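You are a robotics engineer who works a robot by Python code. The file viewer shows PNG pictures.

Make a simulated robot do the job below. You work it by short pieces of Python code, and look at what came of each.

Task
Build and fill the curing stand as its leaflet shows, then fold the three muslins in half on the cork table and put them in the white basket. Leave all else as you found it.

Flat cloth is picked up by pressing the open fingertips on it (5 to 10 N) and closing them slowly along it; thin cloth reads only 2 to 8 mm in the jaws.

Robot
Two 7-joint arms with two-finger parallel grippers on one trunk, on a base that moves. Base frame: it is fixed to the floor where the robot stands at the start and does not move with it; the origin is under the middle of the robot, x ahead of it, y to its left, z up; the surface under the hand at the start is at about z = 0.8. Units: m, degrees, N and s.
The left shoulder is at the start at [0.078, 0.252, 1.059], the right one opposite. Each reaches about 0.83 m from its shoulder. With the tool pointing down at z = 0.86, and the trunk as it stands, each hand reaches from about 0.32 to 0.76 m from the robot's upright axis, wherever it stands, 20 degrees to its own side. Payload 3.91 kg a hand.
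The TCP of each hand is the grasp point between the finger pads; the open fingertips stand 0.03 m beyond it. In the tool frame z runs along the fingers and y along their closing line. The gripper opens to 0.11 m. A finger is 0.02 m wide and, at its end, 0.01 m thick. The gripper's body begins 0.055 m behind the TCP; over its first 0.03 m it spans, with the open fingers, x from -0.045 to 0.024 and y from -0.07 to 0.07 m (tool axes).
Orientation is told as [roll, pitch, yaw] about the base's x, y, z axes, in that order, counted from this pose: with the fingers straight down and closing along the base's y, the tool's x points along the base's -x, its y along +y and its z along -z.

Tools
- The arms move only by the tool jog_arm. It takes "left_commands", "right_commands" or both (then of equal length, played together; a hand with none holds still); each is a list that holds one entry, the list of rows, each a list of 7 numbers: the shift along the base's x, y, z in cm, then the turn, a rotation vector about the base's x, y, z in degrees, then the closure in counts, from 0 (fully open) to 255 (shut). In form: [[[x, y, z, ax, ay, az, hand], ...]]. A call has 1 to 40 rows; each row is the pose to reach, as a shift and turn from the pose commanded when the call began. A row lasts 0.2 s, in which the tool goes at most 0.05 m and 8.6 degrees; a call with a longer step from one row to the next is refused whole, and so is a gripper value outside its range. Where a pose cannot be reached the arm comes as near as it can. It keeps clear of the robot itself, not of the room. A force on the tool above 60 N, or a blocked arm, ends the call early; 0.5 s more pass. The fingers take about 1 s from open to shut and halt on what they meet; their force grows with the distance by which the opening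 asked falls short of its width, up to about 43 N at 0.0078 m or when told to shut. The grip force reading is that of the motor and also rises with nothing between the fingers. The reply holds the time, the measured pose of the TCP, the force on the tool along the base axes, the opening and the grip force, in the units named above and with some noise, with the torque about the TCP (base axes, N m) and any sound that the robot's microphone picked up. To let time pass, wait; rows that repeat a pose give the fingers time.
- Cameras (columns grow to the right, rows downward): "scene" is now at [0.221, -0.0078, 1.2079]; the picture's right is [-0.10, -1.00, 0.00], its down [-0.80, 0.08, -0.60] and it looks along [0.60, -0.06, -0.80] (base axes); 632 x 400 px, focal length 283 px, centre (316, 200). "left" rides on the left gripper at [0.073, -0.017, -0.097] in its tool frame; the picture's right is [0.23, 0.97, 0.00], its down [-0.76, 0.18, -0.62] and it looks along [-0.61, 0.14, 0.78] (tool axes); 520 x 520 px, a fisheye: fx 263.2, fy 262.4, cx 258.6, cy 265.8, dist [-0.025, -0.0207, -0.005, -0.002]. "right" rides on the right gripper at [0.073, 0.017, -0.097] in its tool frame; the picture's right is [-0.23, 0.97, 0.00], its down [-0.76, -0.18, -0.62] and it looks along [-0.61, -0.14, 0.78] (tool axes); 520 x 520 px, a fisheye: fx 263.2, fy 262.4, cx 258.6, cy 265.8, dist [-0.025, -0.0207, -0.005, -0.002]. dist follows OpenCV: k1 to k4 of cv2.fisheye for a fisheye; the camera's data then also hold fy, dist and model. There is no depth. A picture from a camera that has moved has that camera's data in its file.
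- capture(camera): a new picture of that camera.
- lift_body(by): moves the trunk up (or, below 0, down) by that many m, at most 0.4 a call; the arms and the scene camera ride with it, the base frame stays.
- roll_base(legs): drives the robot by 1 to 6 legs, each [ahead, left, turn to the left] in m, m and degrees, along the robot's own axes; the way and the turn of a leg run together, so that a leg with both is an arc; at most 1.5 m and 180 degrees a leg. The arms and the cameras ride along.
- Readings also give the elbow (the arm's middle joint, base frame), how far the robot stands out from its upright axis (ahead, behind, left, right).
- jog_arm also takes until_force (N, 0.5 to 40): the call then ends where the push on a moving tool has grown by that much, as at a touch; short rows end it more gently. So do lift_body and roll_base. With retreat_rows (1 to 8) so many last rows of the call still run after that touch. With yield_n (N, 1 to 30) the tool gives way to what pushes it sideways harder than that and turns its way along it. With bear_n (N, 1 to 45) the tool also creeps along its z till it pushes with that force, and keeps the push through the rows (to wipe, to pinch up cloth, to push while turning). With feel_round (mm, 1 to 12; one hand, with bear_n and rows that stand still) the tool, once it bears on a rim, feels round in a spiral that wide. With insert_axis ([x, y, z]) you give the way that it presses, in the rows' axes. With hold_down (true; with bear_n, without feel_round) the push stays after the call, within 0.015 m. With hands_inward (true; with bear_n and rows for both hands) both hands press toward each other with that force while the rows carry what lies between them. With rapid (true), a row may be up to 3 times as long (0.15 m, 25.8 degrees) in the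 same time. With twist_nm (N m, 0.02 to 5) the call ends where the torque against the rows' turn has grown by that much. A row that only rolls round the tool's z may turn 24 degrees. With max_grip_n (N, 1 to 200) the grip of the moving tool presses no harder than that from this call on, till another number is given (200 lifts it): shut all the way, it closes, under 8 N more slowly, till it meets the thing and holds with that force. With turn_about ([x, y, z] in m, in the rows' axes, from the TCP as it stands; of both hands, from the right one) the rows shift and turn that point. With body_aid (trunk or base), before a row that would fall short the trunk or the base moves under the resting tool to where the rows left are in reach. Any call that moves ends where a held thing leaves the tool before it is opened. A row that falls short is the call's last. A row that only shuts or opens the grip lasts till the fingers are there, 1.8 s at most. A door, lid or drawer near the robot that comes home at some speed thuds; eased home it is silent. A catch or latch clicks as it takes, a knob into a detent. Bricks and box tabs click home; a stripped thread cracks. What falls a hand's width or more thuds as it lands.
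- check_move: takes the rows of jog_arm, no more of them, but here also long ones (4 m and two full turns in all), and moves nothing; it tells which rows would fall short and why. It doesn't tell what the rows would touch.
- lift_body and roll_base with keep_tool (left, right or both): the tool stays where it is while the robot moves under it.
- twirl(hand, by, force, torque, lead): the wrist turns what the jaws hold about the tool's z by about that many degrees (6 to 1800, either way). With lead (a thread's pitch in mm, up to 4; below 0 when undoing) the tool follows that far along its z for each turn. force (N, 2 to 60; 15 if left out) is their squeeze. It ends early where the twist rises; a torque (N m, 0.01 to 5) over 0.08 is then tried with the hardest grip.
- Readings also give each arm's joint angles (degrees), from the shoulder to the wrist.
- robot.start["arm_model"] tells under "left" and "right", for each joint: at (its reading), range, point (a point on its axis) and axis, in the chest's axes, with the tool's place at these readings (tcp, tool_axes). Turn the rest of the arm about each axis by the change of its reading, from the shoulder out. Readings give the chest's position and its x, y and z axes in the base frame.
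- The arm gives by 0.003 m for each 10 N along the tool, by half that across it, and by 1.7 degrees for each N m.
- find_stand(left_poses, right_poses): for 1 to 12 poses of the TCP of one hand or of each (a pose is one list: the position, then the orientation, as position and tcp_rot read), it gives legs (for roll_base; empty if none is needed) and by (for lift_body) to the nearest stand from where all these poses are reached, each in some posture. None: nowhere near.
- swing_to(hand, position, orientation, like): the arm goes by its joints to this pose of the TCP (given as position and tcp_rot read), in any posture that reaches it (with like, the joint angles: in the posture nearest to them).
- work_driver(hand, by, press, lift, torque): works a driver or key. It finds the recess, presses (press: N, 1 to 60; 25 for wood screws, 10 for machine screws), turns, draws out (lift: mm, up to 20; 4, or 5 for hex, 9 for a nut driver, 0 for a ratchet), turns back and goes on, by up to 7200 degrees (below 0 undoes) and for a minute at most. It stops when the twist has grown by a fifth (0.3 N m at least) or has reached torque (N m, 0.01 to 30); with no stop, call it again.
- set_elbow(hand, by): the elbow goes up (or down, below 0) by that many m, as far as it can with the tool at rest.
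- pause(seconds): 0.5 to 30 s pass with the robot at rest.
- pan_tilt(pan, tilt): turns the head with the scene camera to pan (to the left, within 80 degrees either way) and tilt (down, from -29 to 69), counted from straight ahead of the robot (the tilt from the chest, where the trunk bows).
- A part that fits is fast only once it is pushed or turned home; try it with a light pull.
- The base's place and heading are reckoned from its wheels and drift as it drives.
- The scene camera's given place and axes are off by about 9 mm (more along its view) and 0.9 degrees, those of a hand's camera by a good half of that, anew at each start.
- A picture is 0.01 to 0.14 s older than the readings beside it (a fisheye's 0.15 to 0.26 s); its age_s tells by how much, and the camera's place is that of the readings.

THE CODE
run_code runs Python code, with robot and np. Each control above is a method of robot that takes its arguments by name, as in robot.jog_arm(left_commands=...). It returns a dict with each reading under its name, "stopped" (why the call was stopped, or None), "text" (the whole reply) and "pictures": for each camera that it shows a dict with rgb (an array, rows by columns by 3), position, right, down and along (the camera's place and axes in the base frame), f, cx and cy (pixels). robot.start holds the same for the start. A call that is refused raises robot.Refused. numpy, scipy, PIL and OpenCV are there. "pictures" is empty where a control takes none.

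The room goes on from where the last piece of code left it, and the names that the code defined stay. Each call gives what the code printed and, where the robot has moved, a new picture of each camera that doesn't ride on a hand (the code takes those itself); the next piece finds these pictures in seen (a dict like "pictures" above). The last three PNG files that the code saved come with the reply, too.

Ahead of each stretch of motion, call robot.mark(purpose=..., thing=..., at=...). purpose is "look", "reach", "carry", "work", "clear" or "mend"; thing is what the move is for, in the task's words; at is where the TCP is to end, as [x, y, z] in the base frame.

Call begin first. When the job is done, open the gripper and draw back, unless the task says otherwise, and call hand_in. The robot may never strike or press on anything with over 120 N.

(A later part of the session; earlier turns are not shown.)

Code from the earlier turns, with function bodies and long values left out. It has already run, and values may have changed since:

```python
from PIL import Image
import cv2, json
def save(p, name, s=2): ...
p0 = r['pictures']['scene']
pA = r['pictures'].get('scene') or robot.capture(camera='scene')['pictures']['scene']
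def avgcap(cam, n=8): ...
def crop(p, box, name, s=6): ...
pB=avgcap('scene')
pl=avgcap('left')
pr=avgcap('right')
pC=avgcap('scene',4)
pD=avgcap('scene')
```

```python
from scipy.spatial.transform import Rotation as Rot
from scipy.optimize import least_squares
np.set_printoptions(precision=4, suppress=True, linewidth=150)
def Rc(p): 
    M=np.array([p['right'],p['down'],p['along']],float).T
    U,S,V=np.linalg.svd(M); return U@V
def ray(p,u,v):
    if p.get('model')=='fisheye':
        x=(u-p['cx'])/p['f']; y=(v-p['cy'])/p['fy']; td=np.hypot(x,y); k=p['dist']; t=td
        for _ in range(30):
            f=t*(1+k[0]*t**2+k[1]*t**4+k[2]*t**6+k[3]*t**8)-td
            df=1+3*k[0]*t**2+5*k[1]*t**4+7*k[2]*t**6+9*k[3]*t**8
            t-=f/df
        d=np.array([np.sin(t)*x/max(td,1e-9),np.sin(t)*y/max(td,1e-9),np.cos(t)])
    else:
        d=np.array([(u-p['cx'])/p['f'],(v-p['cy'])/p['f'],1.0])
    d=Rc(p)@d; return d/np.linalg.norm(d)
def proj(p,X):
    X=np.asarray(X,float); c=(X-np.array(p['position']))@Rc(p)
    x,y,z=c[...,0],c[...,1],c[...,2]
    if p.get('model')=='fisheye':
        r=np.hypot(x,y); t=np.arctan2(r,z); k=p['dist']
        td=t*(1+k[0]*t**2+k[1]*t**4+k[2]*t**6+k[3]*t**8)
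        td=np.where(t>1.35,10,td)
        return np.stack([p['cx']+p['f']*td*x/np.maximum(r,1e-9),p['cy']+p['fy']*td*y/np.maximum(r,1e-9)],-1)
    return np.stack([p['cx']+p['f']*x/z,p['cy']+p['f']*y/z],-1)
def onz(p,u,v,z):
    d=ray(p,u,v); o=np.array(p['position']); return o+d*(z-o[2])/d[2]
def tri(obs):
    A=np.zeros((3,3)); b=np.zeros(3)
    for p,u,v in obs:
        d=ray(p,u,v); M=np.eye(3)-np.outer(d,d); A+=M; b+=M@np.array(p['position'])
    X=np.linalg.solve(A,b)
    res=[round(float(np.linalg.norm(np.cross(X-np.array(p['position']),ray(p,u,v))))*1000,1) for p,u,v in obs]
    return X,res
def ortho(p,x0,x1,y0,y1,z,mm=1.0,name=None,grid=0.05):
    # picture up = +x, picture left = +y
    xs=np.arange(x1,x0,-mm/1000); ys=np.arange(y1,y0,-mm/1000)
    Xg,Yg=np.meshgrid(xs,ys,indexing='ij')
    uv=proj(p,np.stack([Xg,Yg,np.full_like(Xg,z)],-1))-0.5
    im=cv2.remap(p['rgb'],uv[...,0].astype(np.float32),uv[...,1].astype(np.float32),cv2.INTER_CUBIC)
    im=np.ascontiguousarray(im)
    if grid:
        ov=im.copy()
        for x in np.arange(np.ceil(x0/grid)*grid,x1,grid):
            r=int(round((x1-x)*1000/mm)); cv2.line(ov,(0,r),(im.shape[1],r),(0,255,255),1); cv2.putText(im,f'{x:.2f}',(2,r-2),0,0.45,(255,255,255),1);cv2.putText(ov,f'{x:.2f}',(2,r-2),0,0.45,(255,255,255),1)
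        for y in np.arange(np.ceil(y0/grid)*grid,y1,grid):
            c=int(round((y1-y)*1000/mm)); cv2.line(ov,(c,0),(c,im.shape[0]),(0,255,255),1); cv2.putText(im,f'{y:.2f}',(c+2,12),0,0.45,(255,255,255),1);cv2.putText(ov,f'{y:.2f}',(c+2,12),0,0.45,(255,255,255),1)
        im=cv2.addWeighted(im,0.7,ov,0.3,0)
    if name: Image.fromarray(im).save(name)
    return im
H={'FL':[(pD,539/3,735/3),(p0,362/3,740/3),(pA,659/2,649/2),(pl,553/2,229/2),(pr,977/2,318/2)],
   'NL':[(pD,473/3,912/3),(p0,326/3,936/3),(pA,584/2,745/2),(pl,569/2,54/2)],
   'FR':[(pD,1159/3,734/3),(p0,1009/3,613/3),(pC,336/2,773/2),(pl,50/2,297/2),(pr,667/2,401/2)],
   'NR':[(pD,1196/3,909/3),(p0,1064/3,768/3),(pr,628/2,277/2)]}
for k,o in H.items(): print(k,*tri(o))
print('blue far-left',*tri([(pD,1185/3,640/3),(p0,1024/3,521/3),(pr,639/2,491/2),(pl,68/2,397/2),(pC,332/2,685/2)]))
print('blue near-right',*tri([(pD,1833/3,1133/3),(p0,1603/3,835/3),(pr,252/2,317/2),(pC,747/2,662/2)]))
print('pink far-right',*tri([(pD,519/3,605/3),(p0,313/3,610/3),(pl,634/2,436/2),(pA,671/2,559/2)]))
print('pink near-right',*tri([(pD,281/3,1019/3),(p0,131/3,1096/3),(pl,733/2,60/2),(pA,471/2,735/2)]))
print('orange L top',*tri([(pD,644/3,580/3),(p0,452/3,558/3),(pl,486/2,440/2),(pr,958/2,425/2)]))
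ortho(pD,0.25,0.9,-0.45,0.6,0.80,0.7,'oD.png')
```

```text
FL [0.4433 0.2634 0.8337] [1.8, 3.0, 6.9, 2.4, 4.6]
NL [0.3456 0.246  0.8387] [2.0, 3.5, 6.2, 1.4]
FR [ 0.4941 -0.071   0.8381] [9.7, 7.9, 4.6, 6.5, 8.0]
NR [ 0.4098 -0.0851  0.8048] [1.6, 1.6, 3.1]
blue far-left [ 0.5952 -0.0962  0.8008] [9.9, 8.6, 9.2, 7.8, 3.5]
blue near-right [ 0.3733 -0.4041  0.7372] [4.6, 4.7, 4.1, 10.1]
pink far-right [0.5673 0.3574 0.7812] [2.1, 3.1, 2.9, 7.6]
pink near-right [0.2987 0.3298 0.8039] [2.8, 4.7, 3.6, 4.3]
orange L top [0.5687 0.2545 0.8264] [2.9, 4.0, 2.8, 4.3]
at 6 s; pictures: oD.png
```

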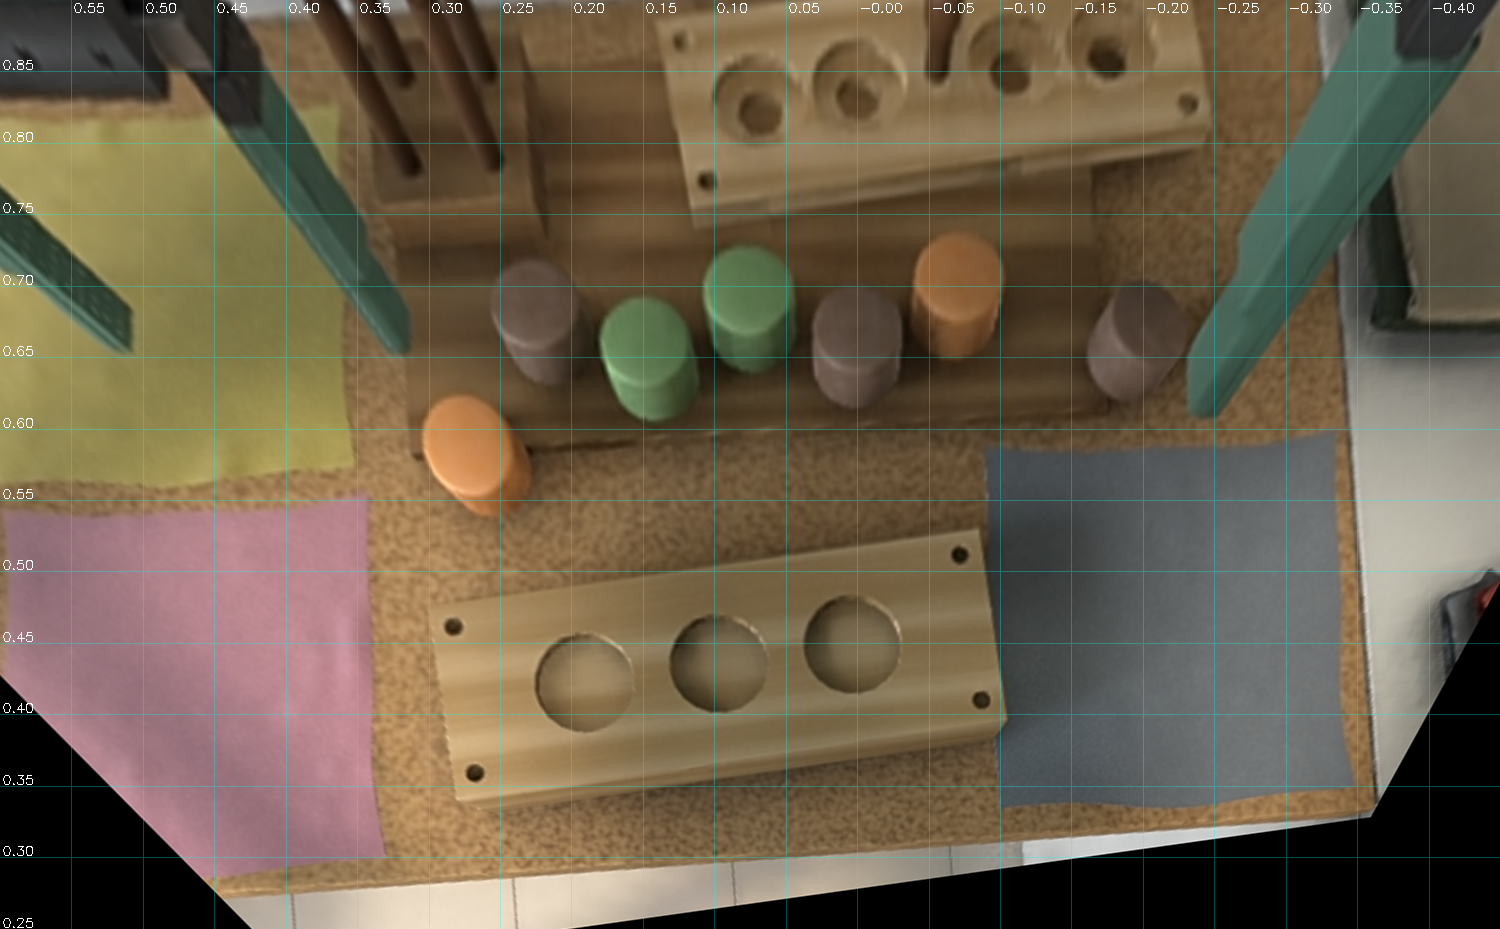

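```python
ims=[]
for nm,p in (('l',pl),('r',pr),('0',p0),('A',pA)):
    ims.append(ortho(p,0.25,0.9,-0.45,0.65,0.80,1.2))
Image.fromarray(np.vstack([np.hstack(ims[:2]),np.hstack(ims[2:])])).save('o4.png')
crop(pl,(110,170,420,330),'fl.png',5)
crop(pr,(110,170,420,330),'fr.png',5)
```

```text
at 6 s; pictures: o4.png, fl.png, fr.png
```

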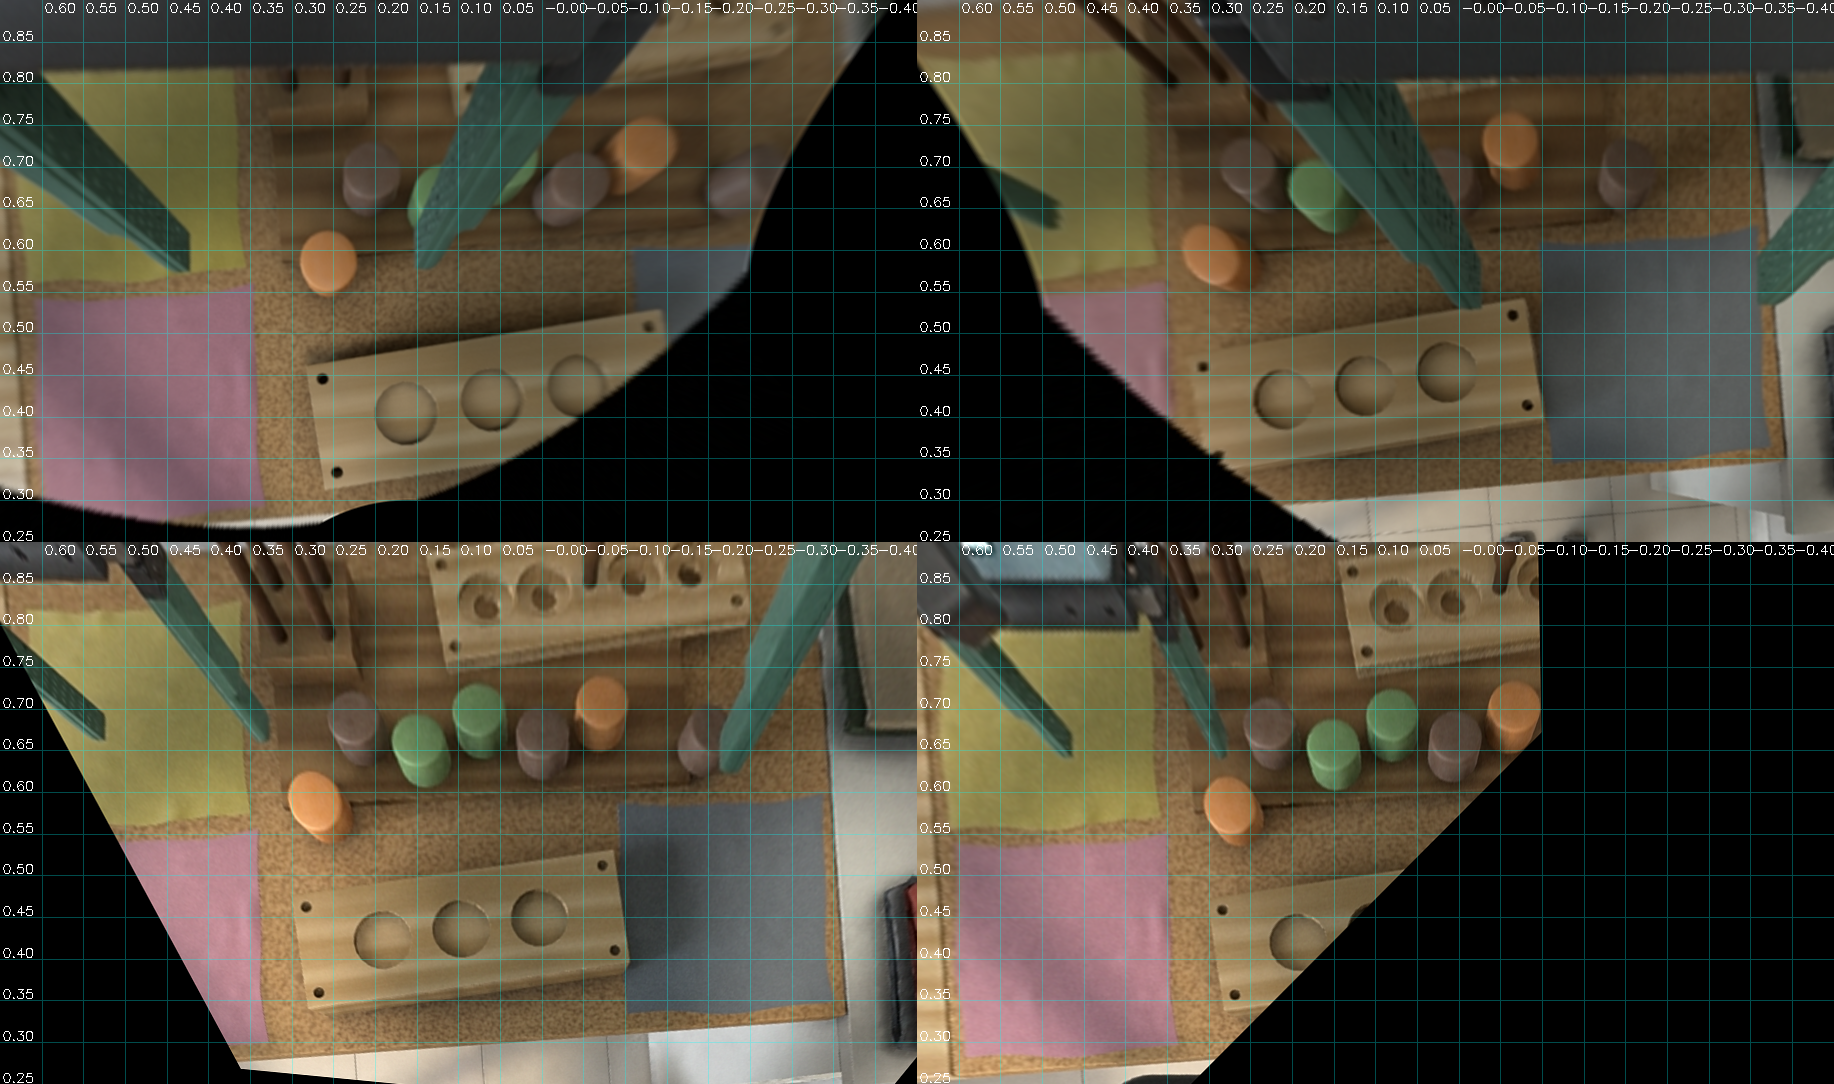

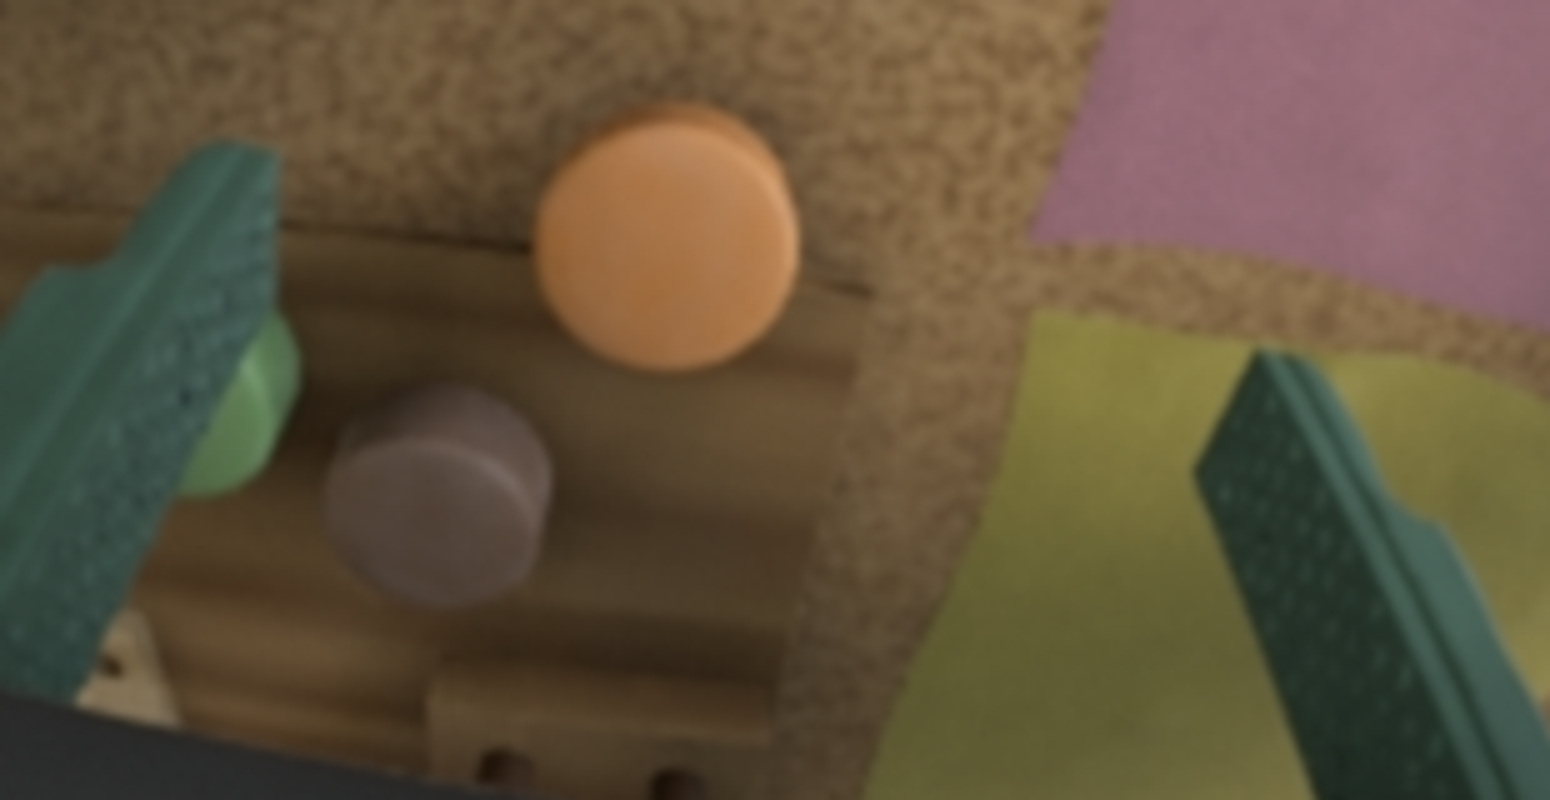

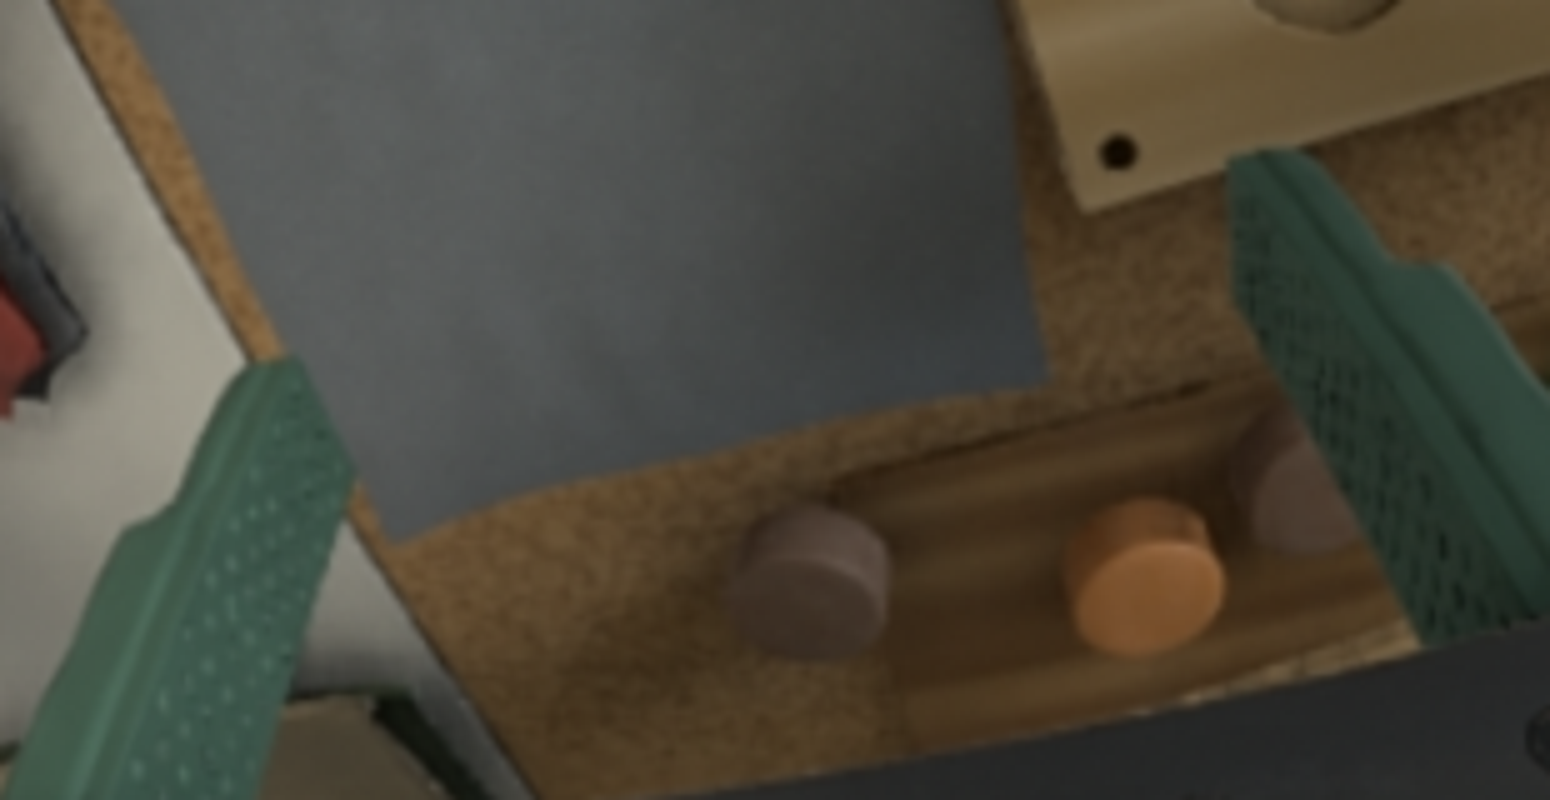

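```python
R0=np.diag([-1.,1,-1])
def Rtool(rpy): return Rot.from_euler('xyz',rpy,degrees=True).as_matrix()@R0
S=robot.start
def tagview(p,cam,st=None):
    p['cam']=cam
    if st is not None:
        p['st']={k:v for k,v in st.items() if k not in('pictures','text','arm_model')}
    return p
for p in (p0,pA,pB,pC,pD): tagview(p,'scene',S)
tagview(pl,'left',S); tagview(pr,'right',S)
for p,h in ((pl,'left'),(pr,'right')):
    T=np.array(S[h+'_position']); R=Rtool(S[h+'_tcp_rot'])
    print(h, R.T@(p['position']-T), (R.T@Rc(p)).T)
    for sy in(-1,1):
        for sx in (1,-1): print(sy,sx,proj(p,T+R@np.array([sx*.01,sy*.055,.03])))
def hp(im,s=6):
    g=cv2.cvtColor(im,cv2.COLOR_RGB2GRAY).astype(np.float32)+5
    g=np.log(g); return cv2.GaussianBlur(g,(0,0),1.0)-cv2.GaussianBlur(g,(0,0),s)
def match_plane(pa,pb,z,pts,half=20,search=30,box=(0.2,0.95,-0.5,0.7),thr=0.55):
    x0,x1,y0,y1=box
    A=hp(ortho(pa,*box,z,1.0,grid=0)); B=hp(ortho(pb,*box,z,1.0,grid=0)); out=[]
    for (x,y) in pts:
        r=int(round((x1-x)*1000)); c=int(round((y1-y)*1000))
        if r-half-search<0 or c-half-search<0 or r+half+search>=A.shape[0] or c+half+search>=A.shape[1]: continue
        t=A[r-half:r+half+1,c-half:c+half+1]; s=B[r-half-search:r+half+search+1,c-half-search:c+half+search+1]
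        if t.std()<1e-3: continue
        m=cv2.matchTemplate(s,t,cv2.TM_CCOEFF_NORMED); _,mx,_,(j,i)=cv2.minMaxLoc(m)
        if mx<thr or i in(0,2*search) or j in(0,2*search): continue
        m2=m.copy(); m2[max(0,i-4):i+5,max(0,j-4):j+5]=-1
        if m2.max()>mx-0.12: continue
        di=0.5*(m[i-1,j]-m[i+1,j])/(m[i-1,j]-2*mx+m[i+1,j]); dj=0.5*(m[i,j-1]-m[i,j+1])/(m[i,j-1]-2*mx+m[i,j+1])
        Xa=np.array([x1-r/1000,y1-c/1000,z]); Xb=Xa-np.array([i+di-search,j+dj-search,0])/1000
        out.append((x,y,proj(pa,Xa),proj(pb,Xb),mx,(Xb-Xa)[:2]*1000))
    return out
cork=[(0.53,y) for y in np.arange(0.08,0.23,0.03)]+[(0.56,y) for y in np.arange(-0.06,0.2,0.03)]+[(x,0.32) for x in np.arange(0.31,0.56,0.03)]+[(0.315,y) for y in np.arange(0.05,0.3,0.03)]+[(0.34,y) for y in np.arange(-0.07,0.1,0.03)]+[(0.51,0.28),(0.51,0.25),(0.62,-0.25),(0.62,-0.3),(0.73,-0.2),(0.76,-0.22),(0.76,-0.26),(0.6,0.335),(0.65,0.338)]
MM={}
for nm,p in (('l',pl),('r',pr),('0',p0),('A',pA),('C',pC)):
    MM[nm]=match_plane(pD,p,0.80,cork,half=16,thr=0.45)
    print(nm,len(MM[nm]))
    for m in MM[nm]: print('  ',round(m[0],3),round(m[1],3),round(m[4],2),m[5].round(1))
```

```text
left [ 0.0733 -0.0178 -0.0971] [[ 0.2271  0.9739 -0.0012]
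 [-0.7613  0.1767 -0.6239]
 [-0.6073  0.1426  0.7815]]
-1 1 [165.0284 196.5716]
-1 -1 [163.5404 227.3339]
1 1 [353.4585 235.2019]
1 -1 [340.6588 261.05  ]
right [ 0.0721  0.0177 -0.0979] [[-0.2274  0.9738 -0.0016]
 [-0.7608 -0.1787 -0.6239]
 [-0.6079 -0.1407  0.7815]]
-1 1 [162.986  232.9096]
-1 -1 [175.7826 258.8644]
1 1 [351.1642 193.7606]
1 -1 [352.8032 224.6231]
l 29
   0.53 0.08 0.77 [ 9.7 -9. ]
   0.53 0.11 0.88 [ 8.8 -7.2]
   0.53 0.14 0.9 [ 8.3 -5.5]
   0.53 0.17 0.93 [ 7.7 -4. ]
   0.53 0.2 0.92 [ 6.9 -2.3]
   0.53 0.23 0.86 [ 6.2 -0.9]
   0.56 -0.06 0.86 [ 14.6 -17.9]
   0.56 -0.03 0.9 [ 14.  -15.7]
   0.56 0.0 0.89 [ 13.1 -13.8]
   0.56 0.03 0.9 [ 12.2 -11.7]
   0.56 0.06 0.89 [11.8 -9.9]
   0.56 0.09 0.91 [11.4 -8. ]
   0.56 0.12 0.84 [ 9.9 -6.4]
   0.56 0.15 0.64 [ 9.  -4.6]
   0.56 0.18 0.91 [ 9.1 -3.2]
   0.31 0.32 0.89 [-6.1  1.6]
   0.34 0.32 0.9 [-4.6  1.8]
   0.37 0.32 0.89 [-3.4  2.1]
   0.4 0.32 0.95 [-1.9  2.1]
   0.43 0.32 0.95 [-0.2  2.1]
   0.46 0.32 0.91 [1.1 2.5]
   0.49 0.32 0.94 [2.8 2.9]
   0.52 0.32 0.94 [4. 3.]
   0.55 0.32 0.92 [5.5 3.1]
   0.315 0.29 0.93 [-5.6  0.3]
   0.51 0.28 0.92 [4.3 1.1]
   0.51 0.25 0.92 [ 5.  -0.2]
   0.6 0.335 0.92 [7.4 4.3]
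   0.65 0.338 0.7 [9.4 4.9]
r 28
   0.53 0.08 0.87 [14.5 -0.8]
   0.53 0.11 0.89 [13.8  0.7]
   0.53 0.14 0.92 [13.1  1.7]
   0.53 0.17 0.92 [12.2  2.9]
   0.53 0.2 0.9 [11.5  4. ]
   0.53 0.23 0.78 [10.9  5.2]
   0.56 -0.06 0.91 [20.  -6.6]
   0.56 -0.03 0.52 [19.5 -6. ]
   0.56 0.06 0.64 [16.5 -1. ]
   0.56 0.09 0.92 [16.   0.7]
   0.56 0.12 0.92 [14.8  1.7]
   0.56 0.15 0.92 [14.3  2.9]
   0.56 0.18 0.89 [13.6  3.9]
   0.49 0.32 0.76 [6.7 6.3]
   0.52 0.32 0.74 [7.3 7.2]
   0.315 0.11 0.75 [ 4.8 -3.9]
   0.315 0.14 0.75 [ 4.1 -3.1]
   0.315 0.17 0.77 [ 4. -2.]
   0.315 0.2 0.68 [ 3.8 -1.4]
   0.34 -0.07 0.93 [  8.9 -10.8]
   0.34 -0.04 0.89 [ 8.3 -9.3]
   0.34 -0.01 0.89 [ 7.7 -8.1]
   0.34 0.02 0.9 [ 7.1 -6.8]
   0.34 0.05 0.87 [ 6.6 -5.5]
   0.34 0.08 0.93 [ 6.1 -4.6]
   0.51 0.28 0.77 [8.5 5.8]
   0.51 0.25 0.88 [9.4 4.8]
   0.65 0.338 0.52 [12.6 10.7]
0 45
   0.53 0.08 0.96 [ 0.1 -1.9]
   0.53 0.11 0.95 [ 0.  -2.1]
   0.53 0.14 0.96 [ 0.1 -2.1]
   0.53 0.17 0.97 [ 0.1 -2. ]
   0.53 0.2 0.96 [ 0.3 -2. ]
   0.53 0.23 0.92 [ 0.2 -2. ]
   0.56 -0.06 0.94 [ 0.  -2.3]
   0.56 -0.03 0.96 [-0.1 -2.2]
   0.56 0.0 0.95 [ 0.  -2.2]
   0.56 0.03 0.95 [ 0.2 -2.3]
   0.56 0.06 0.95 [ 0.1 -2.2]
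   0.56 0.09 0.96 [ 0.1 -2. ]
   0.56 0.12 0.97 [ 0. -2.]
   0.56 0.15 0.96 [ 0.2 -2. ]
   0.56 0.18 0.96 [ 0.1 -2. ]
   0.31 0.32 0.96 [-0. -2.]
   0.34 0.32 0.97 [-0. -2.]
   0.37 0.32 0.98 [-0.  -1.9]
   0.4 0.32 0.98 [ 0.1 -2. ]
   0.43 0.32 0.98 [ 0.1 -2. ]
   0.46 0.32 0.98 [ 0.  -1.9]
   0.49 0.32 0.98 [ 0.1 -1.9]
   0.52 0.32 0.98 [ 0.1 -1.8]
   0.55 0.32 0.95 [ 0.4 -1.9]
   0.315 0.05 0.93 [-0.5 -2.1]
   0.315 0.08 0.89 [-0.1 -2. ]
   0.315 0.11 0.96 [-0.1 -2. ]
   0.315 0.14 0.97 [-0.2 -2. ]
   0.315 0.17 0.98 [-0.1 -2. ]
   0.315 0.2 0.97 [-0.1 -2. ]
   0.315 0.23 0.98 [-0.1 -2. ]
   0.315 0.26 0.98 [-0.  -2.1]
   0.315 0.29 0.99 [-0. -2.]
   0.34 -0.07 0.96 [-0.4 -2. ]
   0.34 -0.04 0.96 [-0.3 -2. ]
   0.34 -0.01 0.94 [-0.4 -2. ]
   0.34 0.02 0.93 [-0.2 -1.9]
   0.34 0.05 0.94 [-0.2 -2. ]
   0.34 0.08 0.97 [-0.2 -2. ]
   0.51 0.28 0.97 [ 0.  -1.9]
   0.51 0.25 0.95 [ 0.2 -2. ]
   0.62 -0.3 0.94 [ 0.1 -2.9]
   0.73 -0.2 0.88 [ 0.4 -2.6]
   0.76 -0.22 0.9 [ 0.8 -3. ]
   0.6 0.335 0.96 [ 0.3 -1.9]
A 27
   0.53 0.08 0.86 [-1.9  7.7]
   0.53 0.11 0.92 [-2.2  7.6]
   0.53 0.14 0.93 [-2.3  7.5]
   0.53 0.17 0.94 [-2.7  7.6]
   0.53 0.2 0.92 [-2.5  7.4]
   0.53 0.23 0.92 [-2.8  7.4]
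   0.56 -0.06 0.72 [  8.  -26.9]
   0.56 0.06 0.94 [-2.   7.6]
   0.56 0.09 0.95 [-2.3  7.7]
   0.56 0.12 0.94 [-2.4  7.7]
   0.56 0.15 0.93 [-2.6  7.7]
   0.56 0.18 0.93 [-2.8  7.5]
   0.31 0.32 0.96 [-2.9  7. ]
   0.34 0.32 0.96 [-2.9  7.1]
   0.37 0.32 0.98 [-2.9  7.1]
   0.4 0.32 0.98 [-2.9  7.1]
   0.43 0.32 0.98 [-2.9  7.1]
   0.46 0.32 0.97 [-3.   7.1]
   0.49 0.32 0.98 [-3.2  7.2]
   0.52 0.32 0.97 [-3.3  7. ]
   0.55 0.32 0.96 [-3.3  7.1]
   0.315 0.23 0.85 [-22.9 -24.6]
   0.315 0.29 0.63 [-2.2  7.7]
   0.51 0.28 0.96 [-3.1  7.3]
   0.51 0.25 0.94 [-2.9  7.3]
   0.6 0.335 0.93 [-4.1  6.9]
   0.65 0.338 0.59 [-4.2  7.3]
C 8
   0.56 -0.06 0.95 [ 12.1 -10.2]
   0.56 -0.03 0.65 [ 12.6 -10.4]
   0.56 0.03 1.0 [-5.2 28.9]
   0.62 -0.25 0.56 [26.3 27. ]
   0.62 -0.3 0.93 [ 15.3 -15.2]
   0.73 -0.2 0.9 [ 17.9 -12.9]
   0.76 -0.22 0.89 [ 19.4 -13.5]
   0.76 -0.26 0.85 [ 19.5 -14.8]
at 6 s; pictures: none, as the robot has not moved
```

```python
from scipy.sparse import lil_matrix
MOUNT={c:np.zeros(6) for c in('scene','left','right')}
def corr(p,mount=None,dv=None):
    """corrected camera; mount in the camera's frame, dv = view error (world shift, world rotvec about the TCP/cam)"""
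    m=MOUNT[p['cam']] if mount is None else mount
    if dv is None: dv=p.get('dv',np.zeros(6))
    R=Rc(p); o=np.array(p['position'],float)+R@m[:3]; R=R@Rot.from_rotvec(m[3:]).as_matrix()
    c=np.array(p['st'][p['cam']+'_position']) if p['cam']!='scene' else np.array(p['position'])
    Q=Rot.from_rotvec(dv[3:]).as_matrix(); o=c+Q@(o-c)+dv[:3]; R=Q@R
    q=dict(p); q.update(position=o,right=R[:,0],down=R[:,1],along=R[:,2]); return q
def toolpt(p,h,x):
    return np.array(p['st'][h+'_position'])+Rtool(p['st'][h+'_tcp_rot'])@np.array(x)
VIEWS={'D':pD,'0':p0,'A':pA,'C':pC,'l':pl,'r':pr}
PL={}   # plane tracks: key -> {view:(u,v)}
for nm in MM:
    ms=MM[nm]; 
    Xs=np.array([[m[0],m[1],1] for m in ms]); Ds=np.array([m[5] for m in ms])
    med=np.median(Ds,0); ok=np.array([m[4]>0.7 and m[4]<0.995 for m in ms])&(np.linalg.norm(Ds-med,axis=1)<22)
    for m,o in zip(ms,ok):
        if o: PL.setdefault((round(m[0],3),round(m[1],3)),{'D':m[2]})[nm]=m[3]
P3={}
for k,o in H.items():
    P3[k]={[n for n,v in VIEWS.items() if v is p][0]:(u,v) for p,u,v in o}
TOOL=[('l','left',(.01,-.055,.03),(166.2,200.4),1.5),('l','left',(-.01,-.055,.03),(165.6,230.5),2),('l','left',(.01,.055,.03),(361.6,239.8),1.5),('l','left',(-.01,.055,.03),(348.8,264),1.5),
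      ('r','right',(.01,-.055,.03),(169.6,241),1.5),('r','right',(-.01,-.055,.03),(181.6,265),1.5),('r','right',(.01,.055,.03),(355.4,201.6),1.5),('r','right',(-.01,.055,.03),(356.6,230),1.5)]
ZT=0.80; PTS={}; ZOBS=[]
def BA(verbose=True):
    global ZT
    vn=list(VIEWS); pk=list(PL); qk=list(P3); cams=['scene','left','right']
    x0=[np.concatenate([MOUNT[c] for c in cams]),[ZT]]+[VIEWS[n].get('dv',np.zeros(6)) for n in vn]
    C={n:corr(VIEWS[n]) for n in vn}
    for k in pk:
        n,uv=next(iter(PL[k].items())); x0.append(onz(C[n],*uv,ZT)[:2])
    for k in qk: x0.append(tri([(C[n],*uv) for n,uv in P3[k].items()])[0])
    x0=np.concatenate(x0); ov=19; op=ov+6*len(vn); oq=op+2*len(pk)
    byv={n:([(i,PL[k][n]) for i,k in enumerate(pk) if n in PL[k]],[(i,P3[k][n]) for i,k in enumerate(qk) if n in P3[k]]) for n in vn}
    def f(x,sp=False):
        res=[];dep=[]
        for ci,c in enumerate(cams):
            s=np.array([.005,.005,.008,.009,.009,.009])*(1 if c=='scene' else .6)
            res.append(x[6*ci:6*ci+6]/s); dep+= [[6*ci+j] for j in range(6)]
        res.append([(x[18]-0.8)/0.01]); dep.append([18])
        for z,s in ZOBS: res.append([(x[18]-z)/s]); dep.append([18])
        for vi,n in enumerate(vn):
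            p=VIEWS[n]; ci=cams.index(p['cam']); dv=x[ov+6*vi:ov+6*vi+6]
            s=np.array([.0003]*3+[.001]*3) if ci==0 else np.array([.0018]*3+[.004]*3)
            res.append(dv/s); dep+=[[ov+6*vi+j] for j in range(6)]
            q=corr(p,x[6*ci:6*ci+6],dv); base=list(range(6*ci,6*ci+6))+list(range(ov+6*vi,ov+6*vi+6))
            a,b=byv[n]
            if a:
                X=np.array([[x[op+2*i],x[op+2*i+1],x[18]] for i,_ in a]); res.append(((proj(q,X)-np.array([u for _,u in a]))/0.3).ravel())
                if sp:
                    for i,_ in a: dep+=[base+[18,op+2*i,op+2*i+1]]*2
            if b:
                X=np.array([x[oq+3*i:oq+3*i+3] for i,_ in b]); res.append(((proj(q,X)-np.array([u for _,u in b]))/0.5).ravel())
                if sp:
                    for i,_ in b: dep+=[base+[oq+3*i+j for j in range(3)]]*2
            for (n2,h,xt,uv,s) in TOOL:
                if n2!=n: continue
                q2=corr(p,x[6*ci:6*ci+6],np.zeros(6)) if ci else q
                res.append((proj(q2,toolpt(p,h,xt))-uv)/s); dep+=[base]*2
        r=np.concatenate(res)
        return (r,dep) if sp else r
    r,dep=f(x0,True); J=lil_matrix((len(r),len(x0)),dtype=int)
    for i,d in enumerate(dep): J[i,d]=1
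    from scipy.optimize._numdiff import approx_derivative, group_columns
    J=J.tocsc(); g=group_columns(J); x=x0.copy()
    for it in range(10):
        r=f(x); Jm=approx_derivative(f,x,method='2-point',abs_step=1e-7,sparsity=(J,g)).toarray()
        w=np.ones_like(r) if it<2 else 1/np.sqrt(1+(r/2.5)**2)
        A=Jm*w[:,None]; dx=np.linalg.solve(A.T@A+1e-6*np.eye(len(x)),-A.T@(r*w)); x+=dx
        if np.abs(dx).max()<1e-5 and it>3: break
    cov=np.linalg.inv(A.T@A); sd=np.sqrt(np.diag(cov)); r=f(x)
    for ci,c in enumerate(cams): MOUNT[c]=x[6*ci:6*ci+6].copy()
    ZT=x[18]
    for vi,n in enumerate(vn): VIEWS[n]['dv']=x[ov+6*vi:ov+6*vi+6].copy()
    for i,k in enumerate(qk): PTS[k]=x[oq+3*i:oq+3*i+3].copy()
    if verbose:
        print('rms',np.sqrt(np.mean(r**2)),'n',len(r),'>3:',(abs(r)>3).sum(),'ZT',round(ZT,4),round(sd[18],4))
        for ci,c in enumerate(cams): print(c,(MOUNT[c][:3]*1000).round(1),np.degrees(MOUNT[c][3:]).round(2),'sd',(sd[6*ci:6*ci+3]*1000).round(1),np.degrees(sd[6*ci+3:6*ci+6]).round(2))
        for n in vn: print(' ',n,(VIEWS[n]['dv'][:3]*1000).round(1),np.degrees(VIEWS[n]['dv'][3:]).round(2))
        for k in qk: print(k,PTS[k])
BA()
def draw(p,segs,name=None,s=3,box=None,pts=()):
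    im=np.array(Image.fromarray(p['rgb']).resize((p['rgb'].shape[1]*s,p['rgb'].shape[0]*s),Image.BICUBIC))
    for sg in segs:
        sg=np.array(sg,float)
        if len(sg)<10:
            sg=np.vstack([np.linspace(sg[i],sg[i+1],12) for i in range(len(sg)-1)])
        uv=proj(p,sg)*s-0.5
        if np.abs(uv).max()<20000: cv2.polylines(im,[(uv*16).astype(np.int32)],False,(255,0,0),1,cv2.LINE_AA,4)
    for X in pts:
        uv=proj(p,X)*s; cv2.drawMarker(im,(int(uv[0]),int(uv[1])),(0,255,255),0,10,1)
    if box: im=im[box[1]*s:box[3]*s,box[0]*s:box[2]*s]
    if name: Image.fromarray(im).save(name)
    return im
def fingersegs(p,h):
    w=p['st'][h+'_grip_width']/2; out=[]
    for sy in(-1,1):
        out.append([toolpt(p,h,v) for v in[(.01,sy*w,-.04),(.01,sy*w,.03),(-.01,sy*w,.03),(-.01,sy*w,-.04)]])
        out.append([toolpt(p,h,v) for v in[(.01,sy*w,.03),(.01,sy*(w+.01),.03),(-.01,sy*(w+.01),.03),(-.01,sy*w,.03)]])
    return out
a=draw(corr(pD),fingersegs(pD,'left'),s=6,box=(80,100,230,190)); b=draw(corr(pD),fingersegs(pD,'right'),s=6,box=(450,150,600,240))
c=draw(corr(p0),fingersegs(p0,'right'),s=6,box=(385,80,570,170)); d=draw(corr(pA),fingersegs(pA,'left'),s=6,box=(300,195,415,285))
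Image.fromarray(np.vstack([np.hstack([a,b]),np.hstack([c,d])])).save('f.png')
```

```text
rms 0.3217663140757943 n 445 >3: 0 ZT 0.8007 0.0023
scene [  1.8  -8.1 -14.5] [-0.14  0.43 -0.48] sd [0.8 1.2 0.9] [0.11 0.12 0.09]
left [-2.8 -3.1  5. ] [-0.08 -0.1   0.32] sd [0.7 0.7 1.2] [0.22 0.2  0.19]
right [-2.3 -2.8 -2.1] [ 0.43 -0.36  0.37] sd [0.8 0.7 1.1] [0.22 0.21 0.19]
  D [-0. -0.  0.] [-0.01  0.01  0.01]
  0 [0.  0.1 0. ] [-0.   -0.01  0.01]
  A [-0.  -0.1 -0.1] [-0.02  0.03 -0.02]
  C [ 0.1 -0.1  0. ] [-0.02 -0.02 -0.  ]
  l [-0.5  2.4 -0.1] [ 0.13 -0.04 -0.11]
  r [-1.2  1.5 -1.2] [ 0.05  0.17 -0.22]
FL [0.4436 0.2611 0.8372]
NL [0.3472 0.2464 0.8375]
FR [ 0.4949 -0.0741  0.836 ]
NR [ 0.398  -0.0888  0.836 ]
at 6 s; pictures: f.png
```

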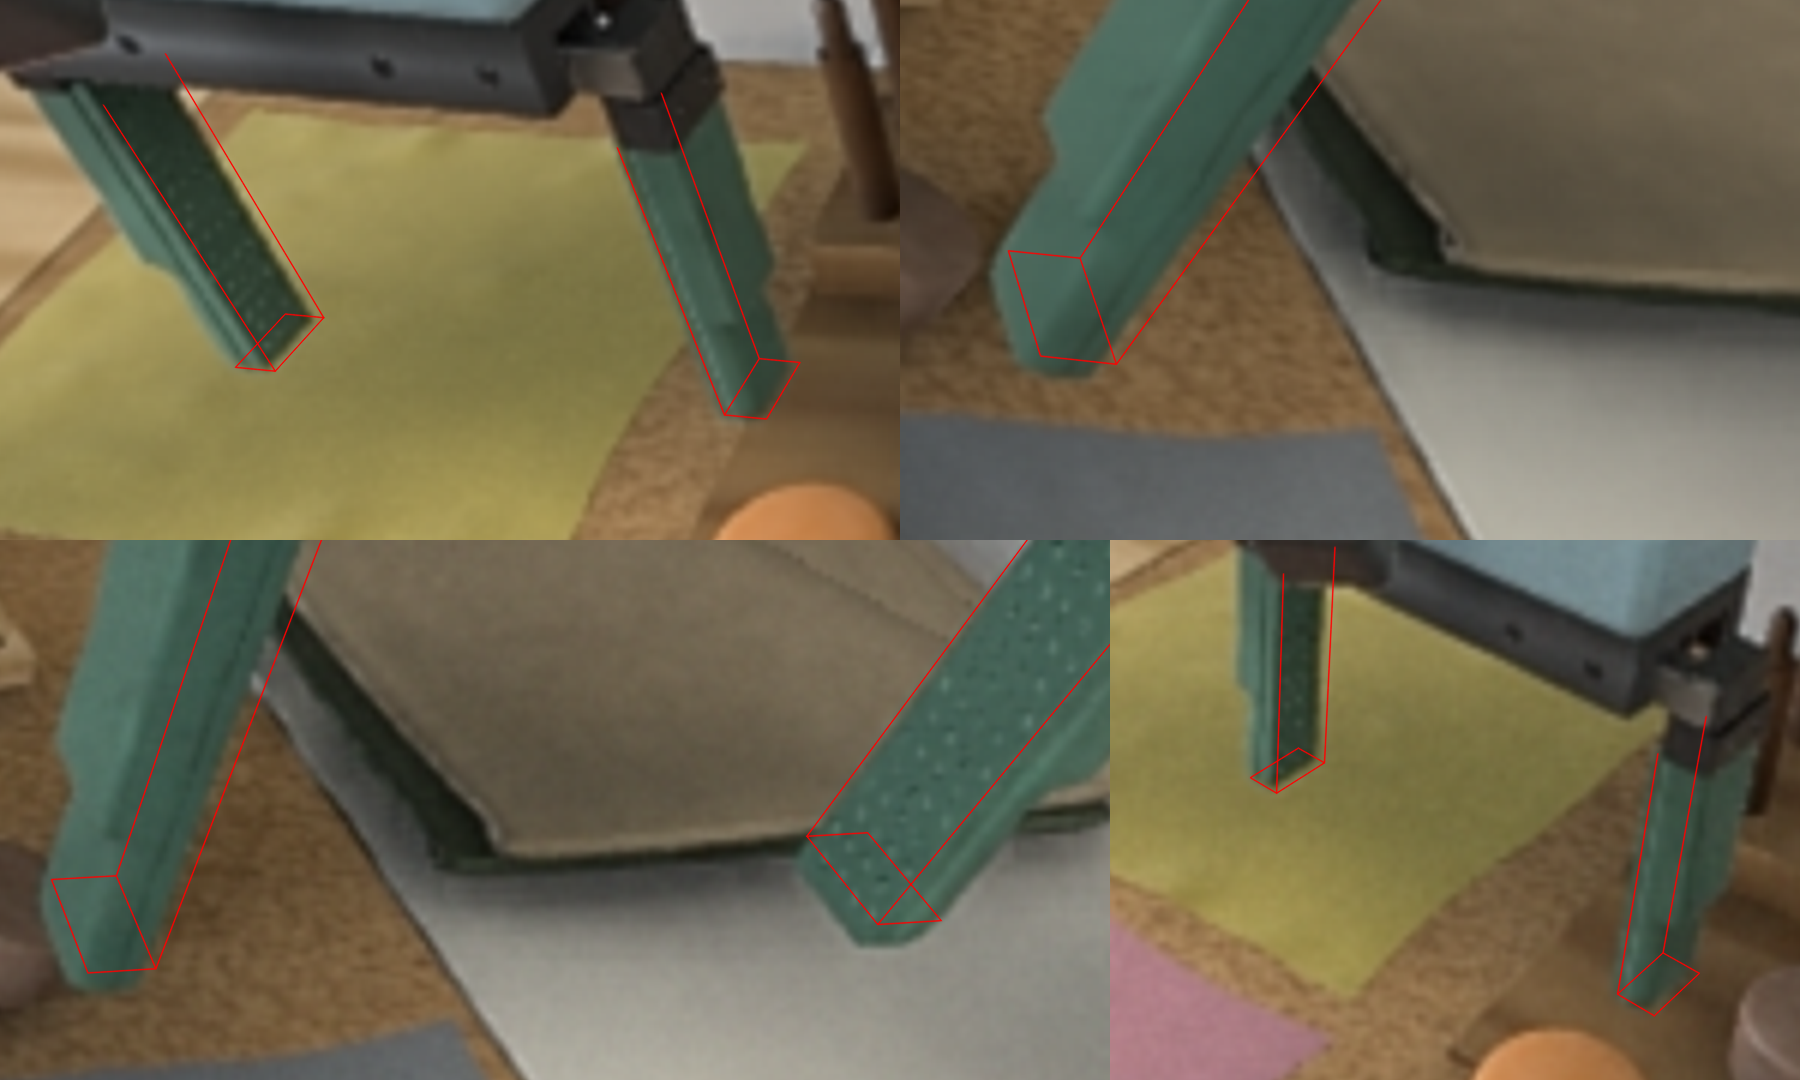

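```python
def gcrop(p,box,name=None,s=10,step=10):
    im=np.array(Image.fromarray(p['rgb']).crop(box).resize(((box[2]-box[0])*s,(box[3]-box[1])*s),Image.BICUBIC))
    for u in range((box[0]//step+1)*step,box[2],step):
        cv2.line(im,((u-box[0])*s,0),((u-box[0])*s,8),(255,255,0),1); cv2.putText(im,str(u),((u-box[0])*s-12,20),0,0.4,(255,255,0),1)
    for v in range((box[1]//step+1)*step,box[3],step):
        cv2.line(im,(0,(v-box[1])*s),(8,(v-box[1])*s),(255,255,0),1); cv2.putText(im,str(v),(10,(v-box[1])*s+4),0,0.4,(255,255,0),1)
    if name: Image.fromarray(im).save(name)
    return im
def gam(im,g=0.6): return (255*(im/255.)**g).astype(np.uint8)
a=gcrop(pD,(205,80,275,160)); b=gcrop(pA,(390,190,460,270)); c=gcrop(pr,(435,260,505,340)); d=gcrop(p0,(120,60,190,140))
Image.fromarray(gam(np.hstack([a,b]))).save('a.png');Image.fromarray(gam(np.hstack([c,d]))).save('b.png')
gcrop(pD,(295,105,470,215),'c.png')
```

```text
at 6 s; pictures: a.png, b.png, c.png
```

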